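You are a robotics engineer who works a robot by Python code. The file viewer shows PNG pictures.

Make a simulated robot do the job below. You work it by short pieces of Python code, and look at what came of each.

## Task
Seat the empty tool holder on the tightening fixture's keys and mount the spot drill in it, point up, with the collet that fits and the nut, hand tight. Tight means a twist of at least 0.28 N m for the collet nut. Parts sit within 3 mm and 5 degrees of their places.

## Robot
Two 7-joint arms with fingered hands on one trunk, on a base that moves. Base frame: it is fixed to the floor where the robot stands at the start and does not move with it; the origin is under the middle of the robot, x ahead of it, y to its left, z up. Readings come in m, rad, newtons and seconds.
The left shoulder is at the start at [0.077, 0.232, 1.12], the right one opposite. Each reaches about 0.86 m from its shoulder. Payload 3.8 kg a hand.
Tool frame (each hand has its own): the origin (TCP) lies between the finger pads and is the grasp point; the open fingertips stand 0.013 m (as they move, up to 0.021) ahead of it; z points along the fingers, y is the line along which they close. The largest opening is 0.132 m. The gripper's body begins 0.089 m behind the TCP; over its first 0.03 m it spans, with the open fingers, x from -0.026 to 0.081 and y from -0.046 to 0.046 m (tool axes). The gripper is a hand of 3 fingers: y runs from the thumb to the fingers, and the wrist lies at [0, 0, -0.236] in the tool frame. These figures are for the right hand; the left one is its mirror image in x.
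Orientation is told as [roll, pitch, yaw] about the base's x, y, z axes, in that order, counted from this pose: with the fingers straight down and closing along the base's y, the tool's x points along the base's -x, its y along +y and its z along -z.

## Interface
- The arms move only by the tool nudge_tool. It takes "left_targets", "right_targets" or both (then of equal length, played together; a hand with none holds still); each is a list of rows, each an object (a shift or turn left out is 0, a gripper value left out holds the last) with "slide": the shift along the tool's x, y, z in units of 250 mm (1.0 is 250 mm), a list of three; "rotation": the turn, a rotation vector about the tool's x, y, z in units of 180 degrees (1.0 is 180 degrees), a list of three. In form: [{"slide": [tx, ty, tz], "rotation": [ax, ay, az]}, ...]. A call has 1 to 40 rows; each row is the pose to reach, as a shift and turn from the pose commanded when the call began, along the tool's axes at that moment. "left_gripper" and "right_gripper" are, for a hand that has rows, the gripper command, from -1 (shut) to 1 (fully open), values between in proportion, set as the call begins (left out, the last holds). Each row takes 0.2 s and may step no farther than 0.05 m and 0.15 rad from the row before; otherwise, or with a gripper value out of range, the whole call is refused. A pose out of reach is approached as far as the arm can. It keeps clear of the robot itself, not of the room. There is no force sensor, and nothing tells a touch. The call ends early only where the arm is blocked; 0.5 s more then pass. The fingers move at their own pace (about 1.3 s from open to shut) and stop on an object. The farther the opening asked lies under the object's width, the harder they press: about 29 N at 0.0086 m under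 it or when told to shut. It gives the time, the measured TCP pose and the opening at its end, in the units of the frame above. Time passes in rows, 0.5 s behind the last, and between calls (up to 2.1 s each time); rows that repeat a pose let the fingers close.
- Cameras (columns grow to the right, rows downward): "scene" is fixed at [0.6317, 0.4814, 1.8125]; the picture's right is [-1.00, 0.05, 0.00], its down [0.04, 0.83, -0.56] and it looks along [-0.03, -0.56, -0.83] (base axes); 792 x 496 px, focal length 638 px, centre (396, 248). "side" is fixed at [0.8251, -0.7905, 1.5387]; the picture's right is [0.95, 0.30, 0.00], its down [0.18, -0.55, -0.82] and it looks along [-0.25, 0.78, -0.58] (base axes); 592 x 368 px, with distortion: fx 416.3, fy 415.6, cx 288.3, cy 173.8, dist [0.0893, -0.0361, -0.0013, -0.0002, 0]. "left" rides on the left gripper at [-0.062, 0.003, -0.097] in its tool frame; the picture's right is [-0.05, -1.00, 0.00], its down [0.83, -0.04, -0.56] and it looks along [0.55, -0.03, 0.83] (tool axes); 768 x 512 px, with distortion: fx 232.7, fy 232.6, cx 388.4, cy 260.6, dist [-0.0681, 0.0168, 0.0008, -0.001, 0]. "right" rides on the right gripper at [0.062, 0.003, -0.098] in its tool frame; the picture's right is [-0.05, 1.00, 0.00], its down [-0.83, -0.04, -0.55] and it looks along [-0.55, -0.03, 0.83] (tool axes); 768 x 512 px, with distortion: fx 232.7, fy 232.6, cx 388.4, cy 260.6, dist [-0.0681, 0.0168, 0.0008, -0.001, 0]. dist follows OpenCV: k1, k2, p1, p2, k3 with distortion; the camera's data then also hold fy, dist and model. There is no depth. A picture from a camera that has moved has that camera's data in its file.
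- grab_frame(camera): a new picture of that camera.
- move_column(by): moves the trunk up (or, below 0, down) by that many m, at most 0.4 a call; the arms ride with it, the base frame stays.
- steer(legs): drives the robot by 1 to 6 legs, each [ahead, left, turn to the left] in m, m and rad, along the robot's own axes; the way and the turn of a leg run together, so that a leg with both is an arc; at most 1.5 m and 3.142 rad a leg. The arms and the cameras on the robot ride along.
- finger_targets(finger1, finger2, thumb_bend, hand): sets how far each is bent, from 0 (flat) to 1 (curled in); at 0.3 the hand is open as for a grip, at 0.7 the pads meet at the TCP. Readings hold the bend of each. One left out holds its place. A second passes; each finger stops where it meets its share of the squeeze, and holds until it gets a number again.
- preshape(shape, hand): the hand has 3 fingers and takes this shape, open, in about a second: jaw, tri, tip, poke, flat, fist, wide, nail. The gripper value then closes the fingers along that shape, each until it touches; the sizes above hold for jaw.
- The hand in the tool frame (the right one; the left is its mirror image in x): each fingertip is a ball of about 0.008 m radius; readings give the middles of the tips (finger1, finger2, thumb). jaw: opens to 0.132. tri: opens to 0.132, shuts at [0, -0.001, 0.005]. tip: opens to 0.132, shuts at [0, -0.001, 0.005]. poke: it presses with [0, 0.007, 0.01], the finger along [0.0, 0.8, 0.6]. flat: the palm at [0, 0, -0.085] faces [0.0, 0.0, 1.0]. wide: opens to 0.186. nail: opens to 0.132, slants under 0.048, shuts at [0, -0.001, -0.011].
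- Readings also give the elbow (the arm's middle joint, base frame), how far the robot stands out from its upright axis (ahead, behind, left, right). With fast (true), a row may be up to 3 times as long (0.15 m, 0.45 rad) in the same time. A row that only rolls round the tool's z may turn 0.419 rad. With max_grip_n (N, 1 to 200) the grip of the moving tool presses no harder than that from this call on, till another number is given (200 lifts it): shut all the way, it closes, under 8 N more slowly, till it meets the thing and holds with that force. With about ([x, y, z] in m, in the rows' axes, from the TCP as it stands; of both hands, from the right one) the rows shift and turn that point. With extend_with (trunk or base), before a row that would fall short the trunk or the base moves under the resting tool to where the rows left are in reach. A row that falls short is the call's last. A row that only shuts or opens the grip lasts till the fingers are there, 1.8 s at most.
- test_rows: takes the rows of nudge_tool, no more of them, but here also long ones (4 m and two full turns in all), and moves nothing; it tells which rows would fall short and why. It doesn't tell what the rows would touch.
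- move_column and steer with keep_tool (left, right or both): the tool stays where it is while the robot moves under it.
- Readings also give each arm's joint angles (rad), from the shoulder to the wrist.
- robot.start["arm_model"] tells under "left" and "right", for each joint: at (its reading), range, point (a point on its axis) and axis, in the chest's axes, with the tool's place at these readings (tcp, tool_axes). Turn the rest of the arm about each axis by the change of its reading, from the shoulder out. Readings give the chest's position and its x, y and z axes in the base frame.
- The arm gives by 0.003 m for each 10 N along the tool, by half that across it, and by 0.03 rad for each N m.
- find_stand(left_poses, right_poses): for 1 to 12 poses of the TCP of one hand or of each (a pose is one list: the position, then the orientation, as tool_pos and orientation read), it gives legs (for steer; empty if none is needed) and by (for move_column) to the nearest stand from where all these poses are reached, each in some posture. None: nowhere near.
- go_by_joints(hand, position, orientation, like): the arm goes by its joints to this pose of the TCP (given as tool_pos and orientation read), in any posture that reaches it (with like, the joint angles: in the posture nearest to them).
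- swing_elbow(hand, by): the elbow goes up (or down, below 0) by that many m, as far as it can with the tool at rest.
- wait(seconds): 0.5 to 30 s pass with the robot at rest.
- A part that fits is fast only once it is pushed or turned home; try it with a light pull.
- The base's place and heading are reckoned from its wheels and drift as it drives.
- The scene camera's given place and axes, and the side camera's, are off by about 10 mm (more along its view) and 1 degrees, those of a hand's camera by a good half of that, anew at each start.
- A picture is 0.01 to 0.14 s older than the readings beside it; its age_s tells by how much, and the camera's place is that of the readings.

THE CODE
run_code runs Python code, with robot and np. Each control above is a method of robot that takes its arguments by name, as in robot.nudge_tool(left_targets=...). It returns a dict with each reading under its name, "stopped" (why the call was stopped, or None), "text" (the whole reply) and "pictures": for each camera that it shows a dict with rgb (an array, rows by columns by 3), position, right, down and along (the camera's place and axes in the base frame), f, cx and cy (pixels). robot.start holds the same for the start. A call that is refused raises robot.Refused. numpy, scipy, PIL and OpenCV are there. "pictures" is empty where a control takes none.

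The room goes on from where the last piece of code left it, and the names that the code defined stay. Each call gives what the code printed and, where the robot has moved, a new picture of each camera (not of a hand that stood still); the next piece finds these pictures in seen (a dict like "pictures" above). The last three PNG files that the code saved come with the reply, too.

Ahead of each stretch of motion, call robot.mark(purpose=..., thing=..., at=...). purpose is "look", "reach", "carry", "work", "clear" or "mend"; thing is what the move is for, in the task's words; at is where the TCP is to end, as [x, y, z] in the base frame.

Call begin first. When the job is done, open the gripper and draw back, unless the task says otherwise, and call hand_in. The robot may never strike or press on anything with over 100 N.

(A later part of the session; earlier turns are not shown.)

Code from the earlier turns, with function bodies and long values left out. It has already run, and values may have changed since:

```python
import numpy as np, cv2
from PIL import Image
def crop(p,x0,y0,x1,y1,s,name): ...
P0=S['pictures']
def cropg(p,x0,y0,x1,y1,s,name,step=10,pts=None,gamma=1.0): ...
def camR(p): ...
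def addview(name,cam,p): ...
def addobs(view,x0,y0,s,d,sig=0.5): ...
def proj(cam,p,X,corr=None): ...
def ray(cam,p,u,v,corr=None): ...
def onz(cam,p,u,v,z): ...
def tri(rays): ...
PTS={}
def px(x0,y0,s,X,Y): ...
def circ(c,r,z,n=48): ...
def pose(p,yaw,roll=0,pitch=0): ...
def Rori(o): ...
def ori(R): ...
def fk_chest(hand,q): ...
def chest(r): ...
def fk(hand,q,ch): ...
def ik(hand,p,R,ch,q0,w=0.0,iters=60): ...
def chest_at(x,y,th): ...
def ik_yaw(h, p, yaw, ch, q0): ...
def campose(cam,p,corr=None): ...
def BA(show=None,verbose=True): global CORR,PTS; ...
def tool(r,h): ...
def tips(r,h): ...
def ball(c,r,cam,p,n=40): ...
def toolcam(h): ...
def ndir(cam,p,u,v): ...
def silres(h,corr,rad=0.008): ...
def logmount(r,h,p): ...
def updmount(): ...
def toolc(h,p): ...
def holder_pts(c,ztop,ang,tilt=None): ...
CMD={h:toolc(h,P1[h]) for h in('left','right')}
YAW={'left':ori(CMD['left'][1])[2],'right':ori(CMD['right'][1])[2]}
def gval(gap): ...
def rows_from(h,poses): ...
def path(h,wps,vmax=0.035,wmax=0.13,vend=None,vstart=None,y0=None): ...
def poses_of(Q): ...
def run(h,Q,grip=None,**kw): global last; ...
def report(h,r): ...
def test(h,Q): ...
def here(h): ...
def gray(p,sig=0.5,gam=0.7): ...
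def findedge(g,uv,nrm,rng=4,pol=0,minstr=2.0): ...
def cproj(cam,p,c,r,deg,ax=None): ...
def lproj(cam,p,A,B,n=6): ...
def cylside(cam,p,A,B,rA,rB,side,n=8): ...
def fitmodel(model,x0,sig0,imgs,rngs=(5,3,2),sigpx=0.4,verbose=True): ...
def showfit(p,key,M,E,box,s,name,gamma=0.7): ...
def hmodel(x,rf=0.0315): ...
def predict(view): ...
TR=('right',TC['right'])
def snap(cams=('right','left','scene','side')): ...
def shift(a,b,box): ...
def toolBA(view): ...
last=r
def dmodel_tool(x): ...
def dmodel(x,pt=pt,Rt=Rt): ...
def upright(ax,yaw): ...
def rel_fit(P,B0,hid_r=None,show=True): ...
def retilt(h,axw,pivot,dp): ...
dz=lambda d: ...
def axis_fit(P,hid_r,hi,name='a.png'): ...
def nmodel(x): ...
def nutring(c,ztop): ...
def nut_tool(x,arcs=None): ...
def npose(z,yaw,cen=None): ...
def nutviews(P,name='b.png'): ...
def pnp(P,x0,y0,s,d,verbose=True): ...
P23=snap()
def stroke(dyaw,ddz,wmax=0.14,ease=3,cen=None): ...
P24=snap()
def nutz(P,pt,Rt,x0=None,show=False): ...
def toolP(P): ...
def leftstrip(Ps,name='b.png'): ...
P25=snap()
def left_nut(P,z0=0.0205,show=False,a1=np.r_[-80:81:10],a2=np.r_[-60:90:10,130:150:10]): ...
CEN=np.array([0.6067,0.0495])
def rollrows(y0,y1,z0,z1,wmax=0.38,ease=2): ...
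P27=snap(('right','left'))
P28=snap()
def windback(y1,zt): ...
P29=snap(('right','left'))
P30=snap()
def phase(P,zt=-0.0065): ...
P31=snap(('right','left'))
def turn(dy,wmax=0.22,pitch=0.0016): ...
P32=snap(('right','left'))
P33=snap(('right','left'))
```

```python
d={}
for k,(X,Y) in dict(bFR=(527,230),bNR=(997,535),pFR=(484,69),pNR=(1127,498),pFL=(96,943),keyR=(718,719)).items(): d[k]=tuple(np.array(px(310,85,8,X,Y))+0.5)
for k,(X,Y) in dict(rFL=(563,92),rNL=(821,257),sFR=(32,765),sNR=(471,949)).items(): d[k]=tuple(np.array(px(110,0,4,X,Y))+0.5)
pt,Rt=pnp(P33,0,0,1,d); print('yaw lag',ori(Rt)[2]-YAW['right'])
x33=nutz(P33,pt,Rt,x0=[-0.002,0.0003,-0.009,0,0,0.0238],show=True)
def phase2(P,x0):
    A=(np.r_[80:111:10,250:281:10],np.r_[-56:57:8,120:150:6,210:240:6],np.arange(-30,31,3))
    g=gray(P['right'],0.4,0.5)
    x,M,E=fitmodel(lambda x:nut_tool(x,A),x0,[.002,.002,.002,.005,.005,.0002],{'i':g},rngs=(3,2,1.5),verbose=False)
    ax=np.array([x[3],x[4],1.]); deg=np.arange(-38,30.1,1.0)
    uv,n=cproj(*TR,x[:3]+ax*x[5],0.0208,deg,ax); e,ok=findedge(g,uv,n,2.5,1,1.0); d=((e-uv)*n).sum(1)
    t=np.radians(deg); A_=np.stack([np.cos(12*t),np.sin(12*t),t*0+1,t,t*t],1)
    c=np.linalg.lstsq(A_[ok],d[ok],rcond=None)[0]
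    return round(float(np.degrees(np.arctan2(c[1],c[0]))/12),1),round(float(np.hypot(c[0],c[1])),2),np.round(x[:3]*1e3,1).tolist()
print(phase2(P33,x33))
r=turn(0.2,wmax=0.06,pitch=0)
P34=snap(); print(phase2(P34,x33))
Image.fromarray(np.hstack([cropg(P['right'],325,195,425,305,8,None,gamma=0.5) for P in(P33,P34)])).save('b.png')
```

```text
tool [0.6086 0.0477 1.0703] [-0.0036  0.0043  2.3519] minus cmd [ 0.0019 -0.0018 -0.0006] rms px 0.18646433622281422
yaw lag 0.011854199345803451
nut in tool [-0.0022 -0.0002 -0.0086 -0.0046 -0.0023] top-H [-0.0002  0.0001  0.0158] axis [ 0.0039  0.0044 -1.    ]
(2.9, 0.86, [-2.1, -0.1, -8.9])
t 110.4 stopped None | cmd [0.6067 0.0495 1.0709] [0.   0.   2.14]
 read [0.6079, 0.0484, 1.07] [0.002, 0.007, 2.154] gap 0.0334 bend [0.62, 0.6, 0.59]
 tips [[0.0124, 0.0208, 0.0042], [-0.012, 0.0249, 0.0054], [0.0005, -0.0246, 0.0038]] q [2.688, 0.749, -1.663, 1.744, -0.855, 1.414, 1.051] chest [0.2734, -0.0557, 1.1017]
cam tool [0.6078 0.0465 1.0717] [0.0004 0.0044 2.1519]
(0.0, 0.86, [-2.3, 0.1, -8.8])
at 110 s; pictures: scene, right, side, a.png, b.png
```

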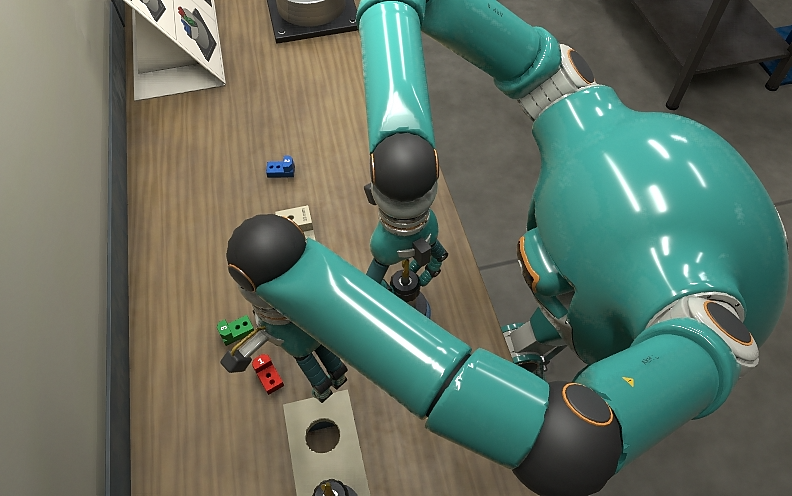

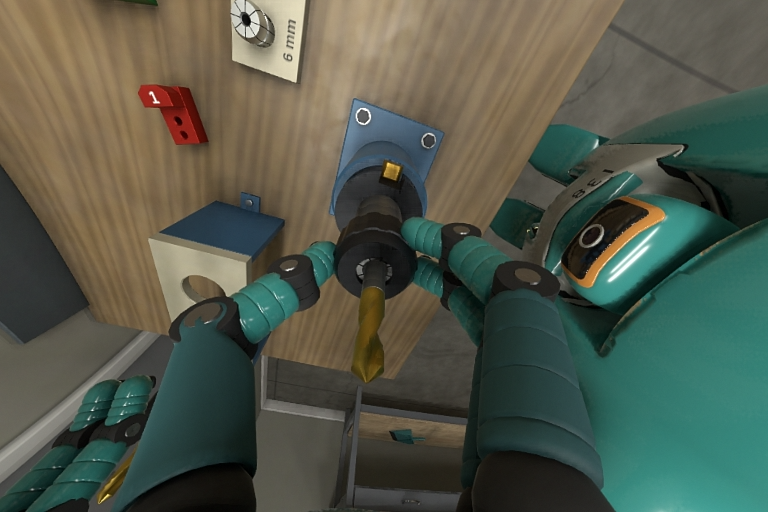

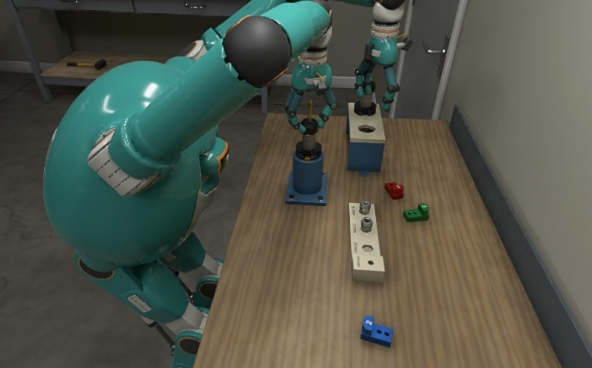

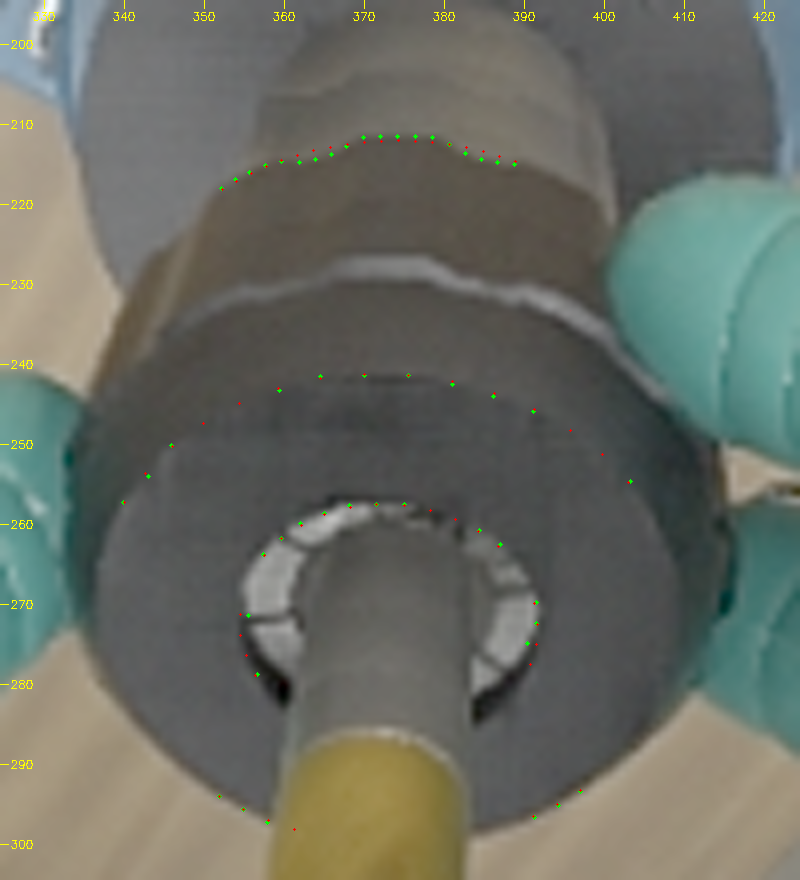

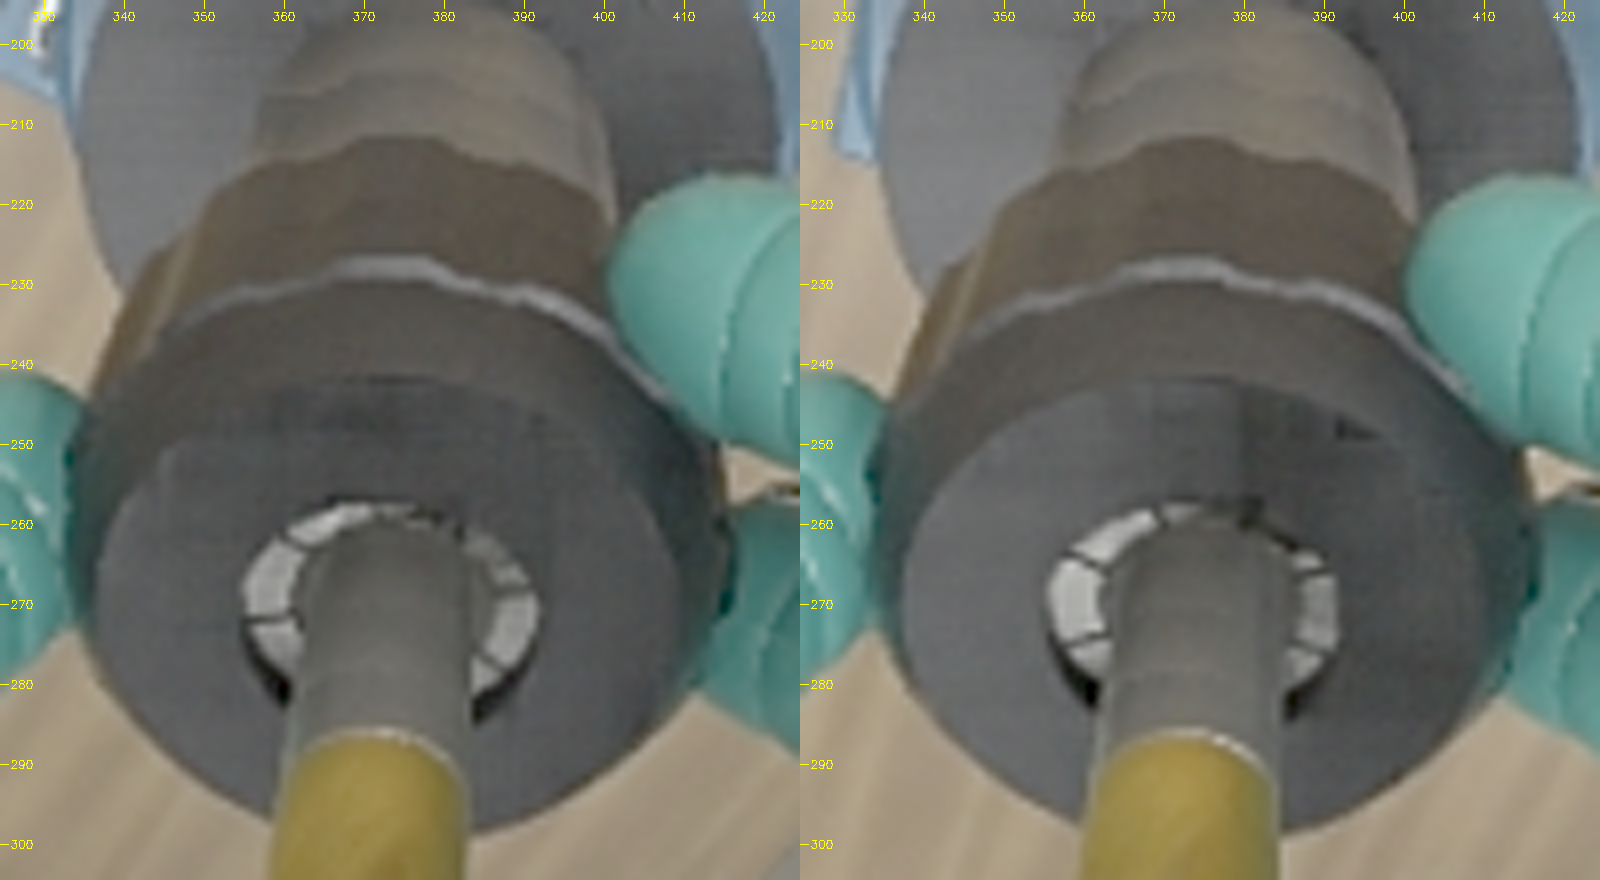

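```python
r=turn(0.3,wmax=0.07,pitch=0)
P35=snap(); print(phase2(P35,x33),'lag read',last['right_orientation'][2]-YAW['right'])
Image.fromarray(np.hstack([cropg(P['right'],325,195,425,305,8,None,gamma=0.5) for P in(P34,P35)])).save('b.png')
```

```text
t 111.9 stopped None | cmd [0.6067 0.0495 1.0709] [0.   0.   1.84]
 read [0.6085, 0.0471, 1.0709] [0.004, 0.006, 1.858] gap 0.0333 bend [0.63, 0.6, 0.59]
 tips [[0.0124, 0.0208, 0.0042], [-0.012, 0.0249, 0.0054], [0.0005, -0.0258, 0.0041]] q [2.683, 0.75, -1.66, 1.744, -0.855, 1.415, 1.346] chest [0.274, -0.0552, 1.101]
cam tool [0.6091 0.0457 1.0706] [0.0045 0.0052 1.8606]
(-4.1, 0.83, [-2.6, 0.3, -9.2]) lag read 0.01800000000000046
at 112 s; pictures: scene, right, side, b.png
```

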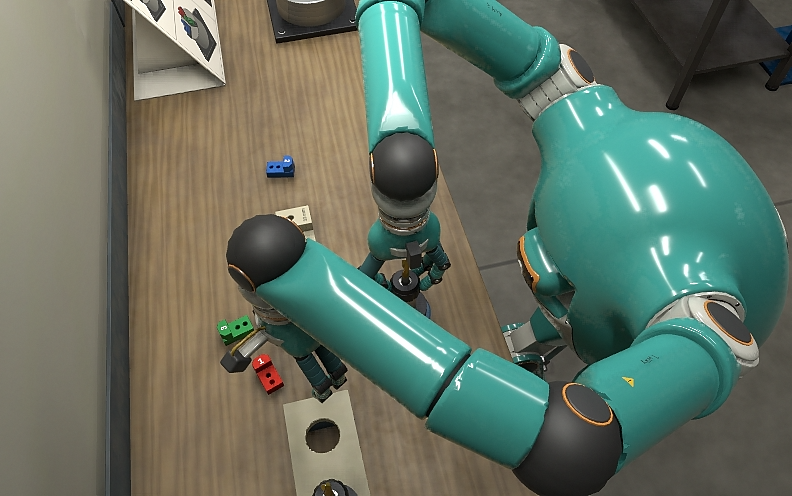

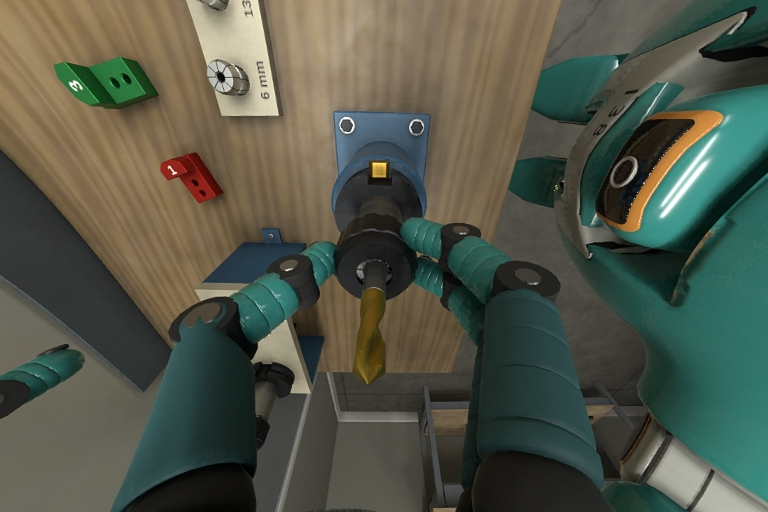

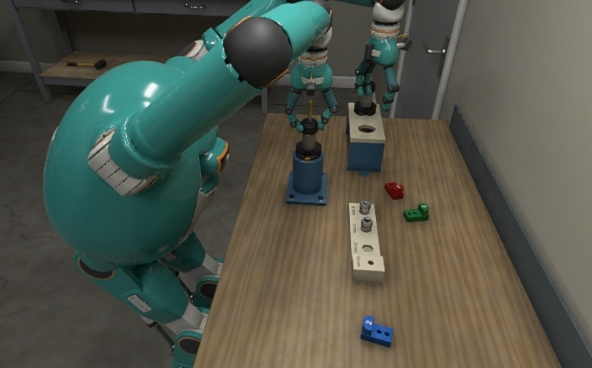

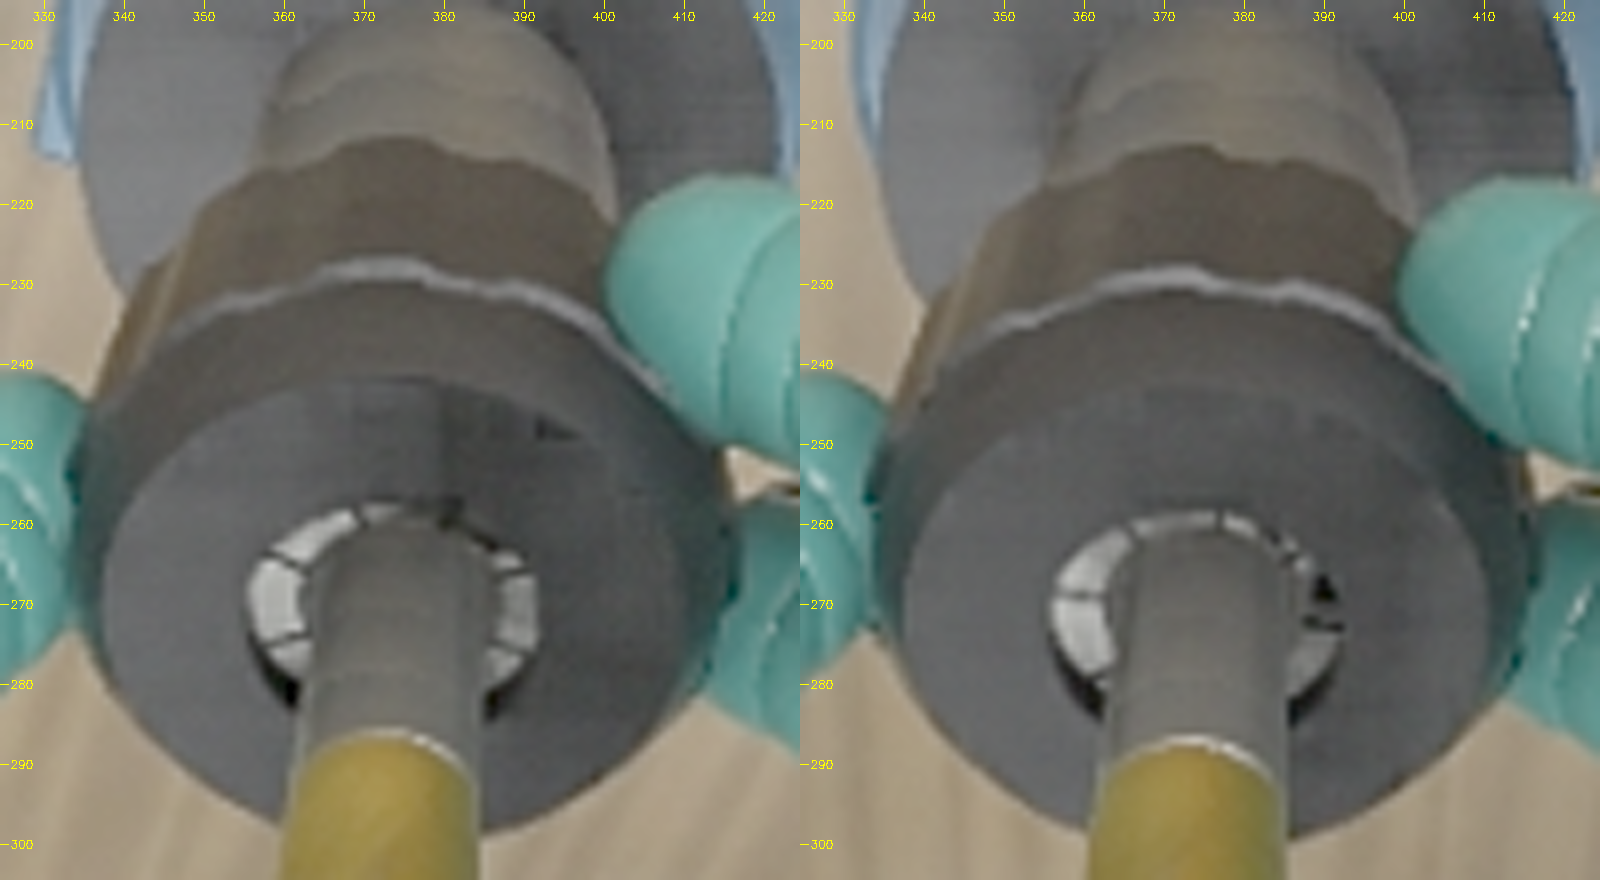

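```python
p_,R_,_,_=fk('right',last['right_joint angles'],chest(last)); print('fk',p_,ori(R_))
robot.mark(purpose='clear',thing='collet nut',at=[0.63,-0.06,1.17])
r=run('right',[here('right')],grip=gval(0.066))
P36=snap()
p_,R_,_,_=fk('right',last['right_joint angles'],chest(last)); print('fk',p_,ori(R_))
# relative hand motion from tracked static features
def track(Pa,Pb,names):
    out={}
    for n in names:
        u,v=proj('right',Pa['right'],PTS[n])
        if not(15<u<750 and 15<v<495): continue
        ga=cv2.cvtColor(Pa['right']['rgb'],cv2.COLOR_RGB2GRAY); gb=cv2.cvtColor(Pb['right']['rgb'],cv2.COLOR_RGB2GRAY)
        q,st,er=cv2.calcOpticalFlowPyrLK(ga,gb,np.float32([[u,v]]),None,winSize=(15,15),maxLevel=2)
        if st[0,0]: out[n]=((u,v),tuple(q[0]))
    return out
tk=track(P35,P36,['bFR','bNR','pFR','pNR','c6','rFL','rNL','gh1','gh2','g3','keyR'])
ya=pnp(P35,0,0,1,{n:np.array(a)+0.5 for n,(a,b) in tk.items()}); yb=pnp(P36,0,0,1,{n:np.array(b)+0.5 for n,(a,b) in tk.items()})
dy=ori(ya[1])[2]-ori(yb[1])[2]; print('spring-back',dy,'-> N m',dy/0.03)
print(phase2(P36,[0,0,-0.0085,0,0,0.0238]))
cropg(P36['right'],300,100,460,390,4,'a.png',gamma=0.6)
```

```text
fk [0.6096 0.0469 1.0705] [0.0046 0.0037 1.8581]
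t 113.2 stopped None | cmd [0.6067 0.0495 1.0709] [0.   0.   1.84]
 read [0.6068, 0.0489, 1.0709] [0.002, -0.002, 1.841] gap 0.0654 bend [0.5, 0.5, 0.5]
 tips [[0.0118, 0.0409, 0.0052], [-0.0117, 0.0399, 0.0049], [-0.0001, -0.0425, 0.0036]] q [2.686, 0.75, -1.662, 1.747, -0.855, 1.403, 1.367] chest [0.2745, -0.054, 1.1007]
cam tool [0.6075 0.0499 1.0702] [ 0.0013 -0.0035  1.8406]
fk [0.6094 0.0502 1.0703] [ 0.0001 -0.0043  1.8388]
tool [0.6091 0.0457 1.0706] [0.0045 0.0052 1.8606] minus cmd [ 0.0024 -0.0038 -0.0003] rms px 0.0
tool [0.6074 0.0484 1.0703] [ 0.0008 -0.0028  1.8402] minus cmd [ 0.0007 -0.0011 -0.0005] rms px 0.10918739375215368
spring-back 0.020411021331232515 -> N m 0.6803673777077506
(-6.6, 0.7, [0.5, -0.4, -9.2])
at 113 s; pictures: scene, right, side, a.png
```

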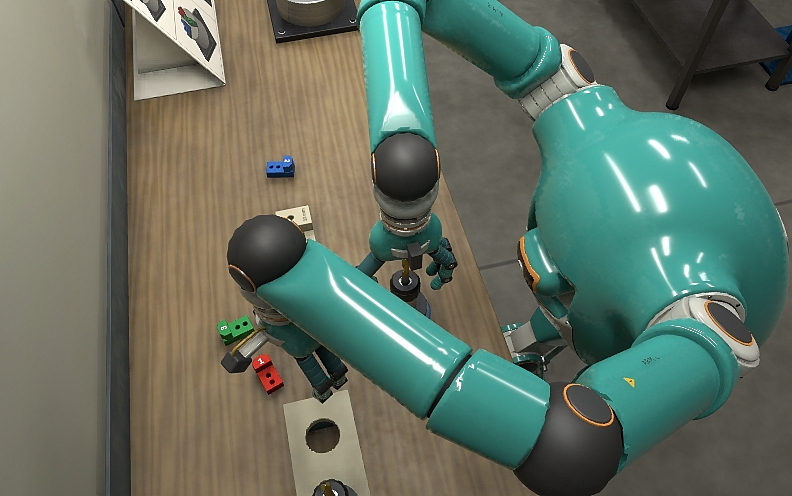

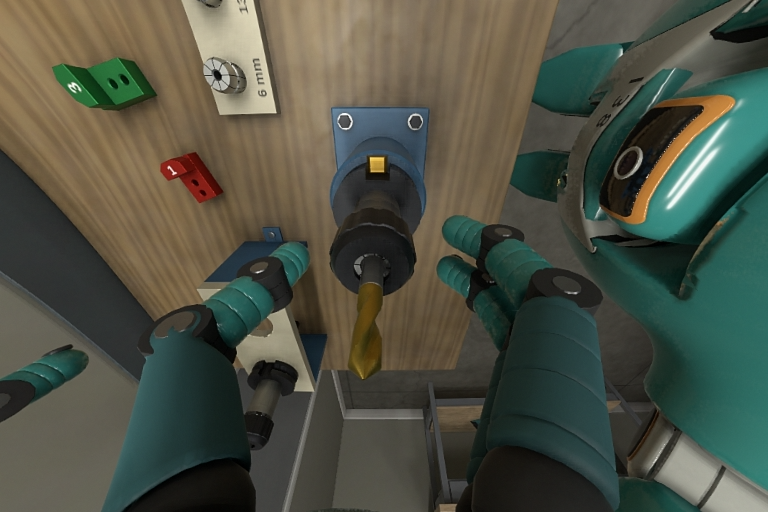

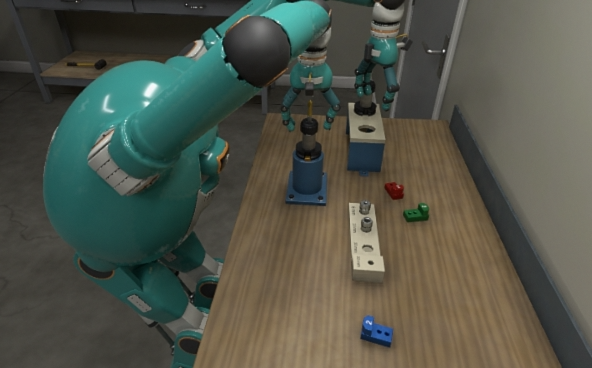

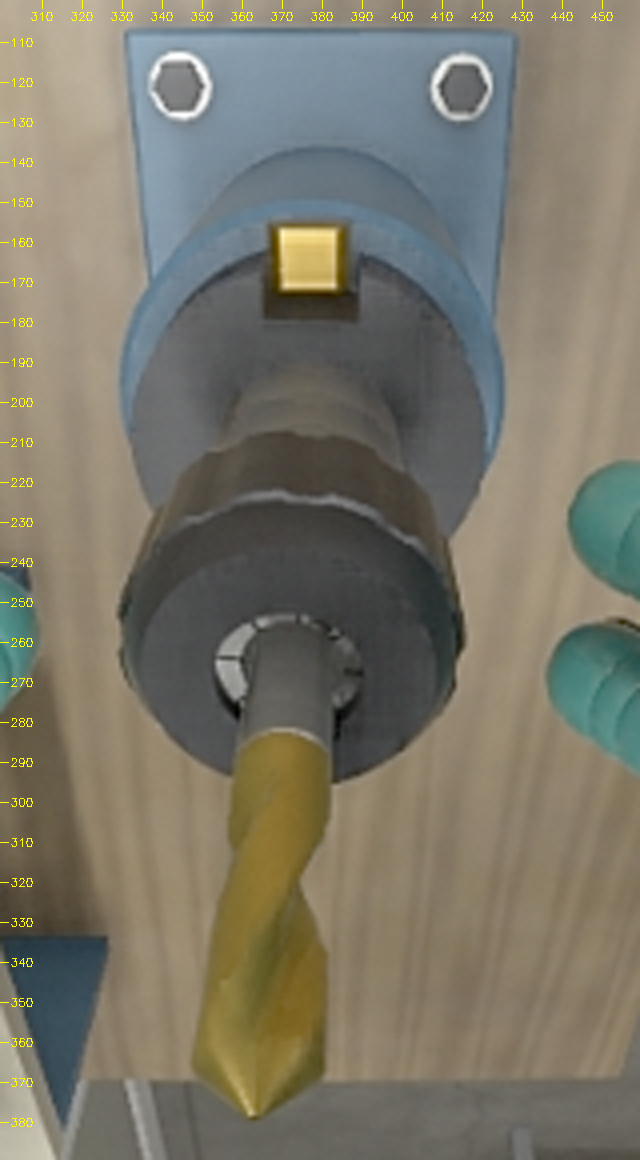

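```python
c=here('right'); e=CMD['right'][1][:2,0]
W1=[c[0]+0.05*e[0],c[1]+0.05*e[1],1.09,c[3]]; W2=[c[0]+0.17*e[0],c[1]+0.17*e[1],1.16,c[3]]
Q=path('right',[W1,W2],vmax=0.03,vstart=0.008)
robot.mark(purpose='clear',thing='collet nut',at=[float(v) for v in W2[:3]])
r=run('right',Q,grip=1)
P37=snap()
a=cropg(P37['scene'],375,245,435,325,12,None,gamma=0.8); b=cropg(P37['side'],280,92,340,172,12,None,gamma=0.6); c_=cropg(P37['left'],345,305,420,465,6,None,gamma=0.6)
Image.fromarray(np.hstack([a,b,c_])).save('a.png')
left_nut(P37,z0=0.0157,a1=np.r_[-80:81:10],a2=np.r_[-90:91:10])
Image.fromarray(np.hstack([cropg(P0['side'],335,95,440,355,4,None),cropg(P37['side'],335,95,440,355,4,None)])).save('b.png')
```

```text
t 115.5 stopped None | cmd [ 0.6519 -0.1144  1.16  ] [0.   0.   1.84]
 read [0.652, -0.1151, 1.1593] [0.002, -0.004, 1.841] gap 0.1313 bend [0.3, 0.3, 0.28]
 tips [[0.0113, 0.0749, 0.005], [-0.0124, 0.0744, 0.004], [-0.0001, -0.0758, 0.0034]] q [2.69, 1.22, -1.548, 1.82, -0.845, 1.752, 1.143] chest [0.2747, -0.054, 1.1002]
cam tool [ 0.6511 -0.1153  1.1593] [ 0.0006 -0.006   1.841 ]
nut top above rim [-0.27  0.63 16.18] shift [0.2449 0.1366]
at 115 s; pictures: scene, right, side, a.png, b.png
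```

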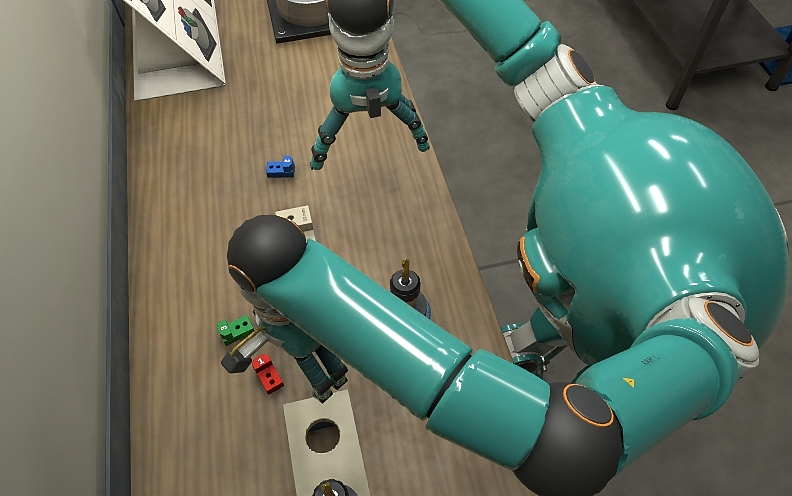

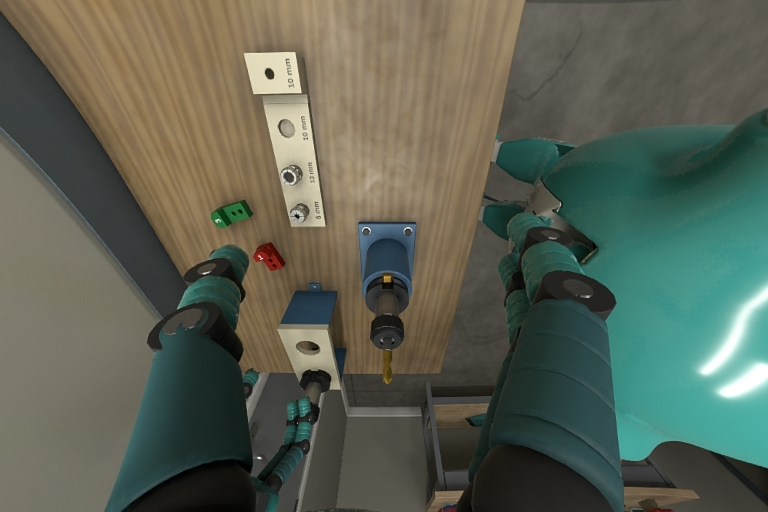

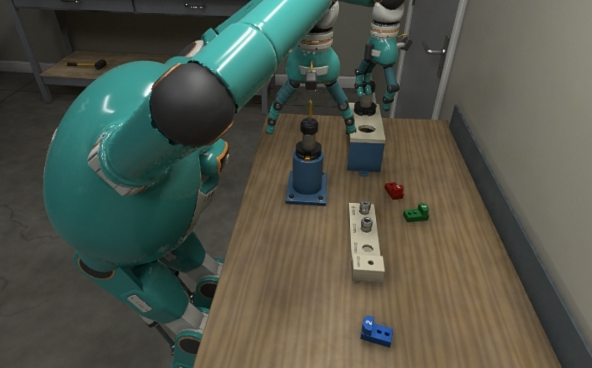

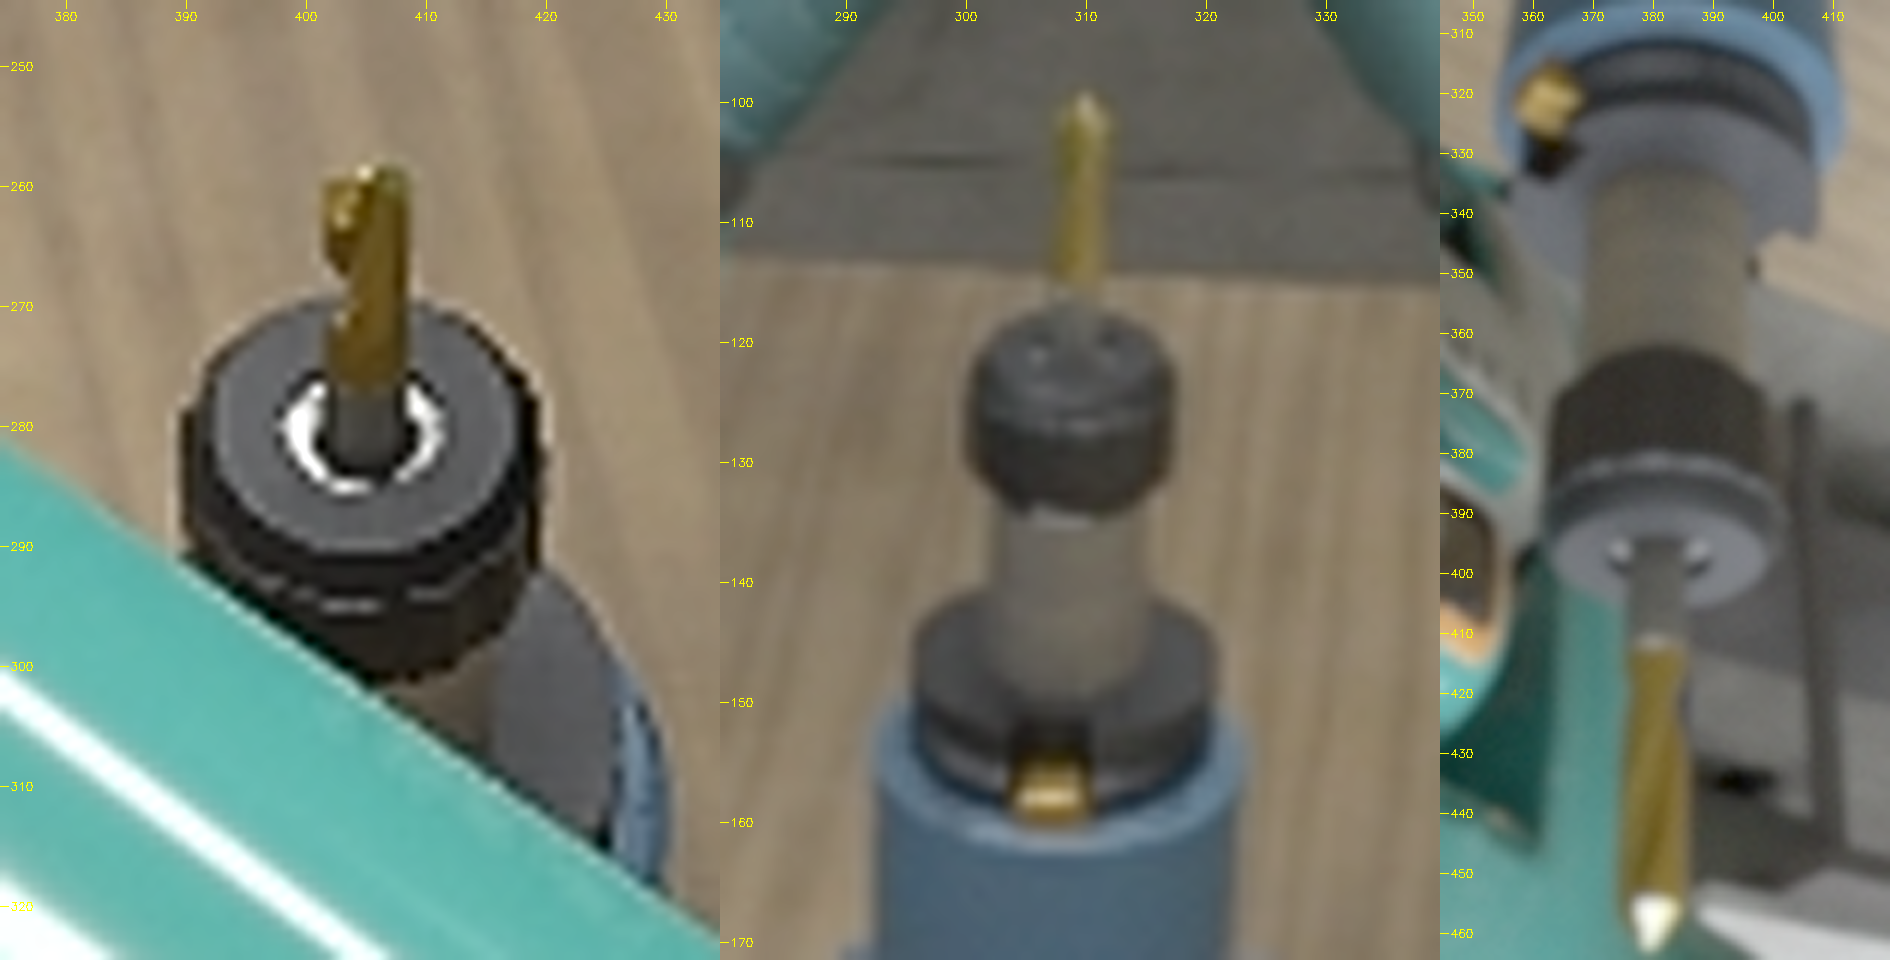

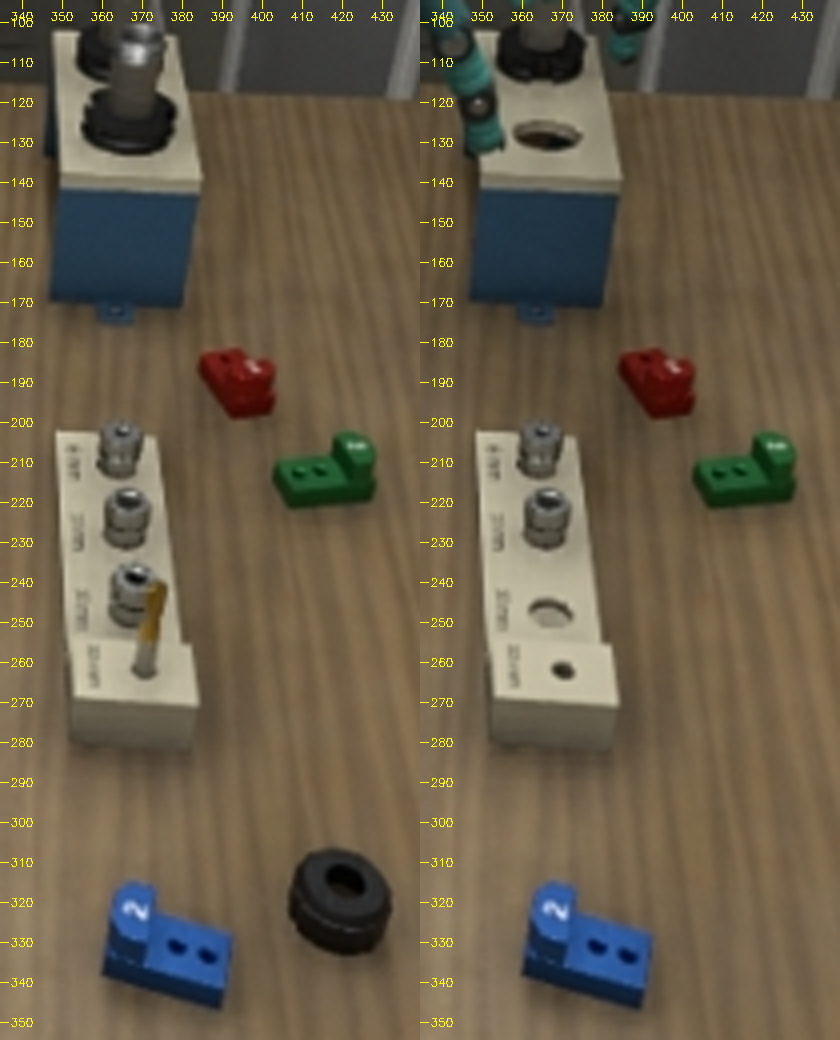

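Request:
hand_in()

```text
Handed in.
```

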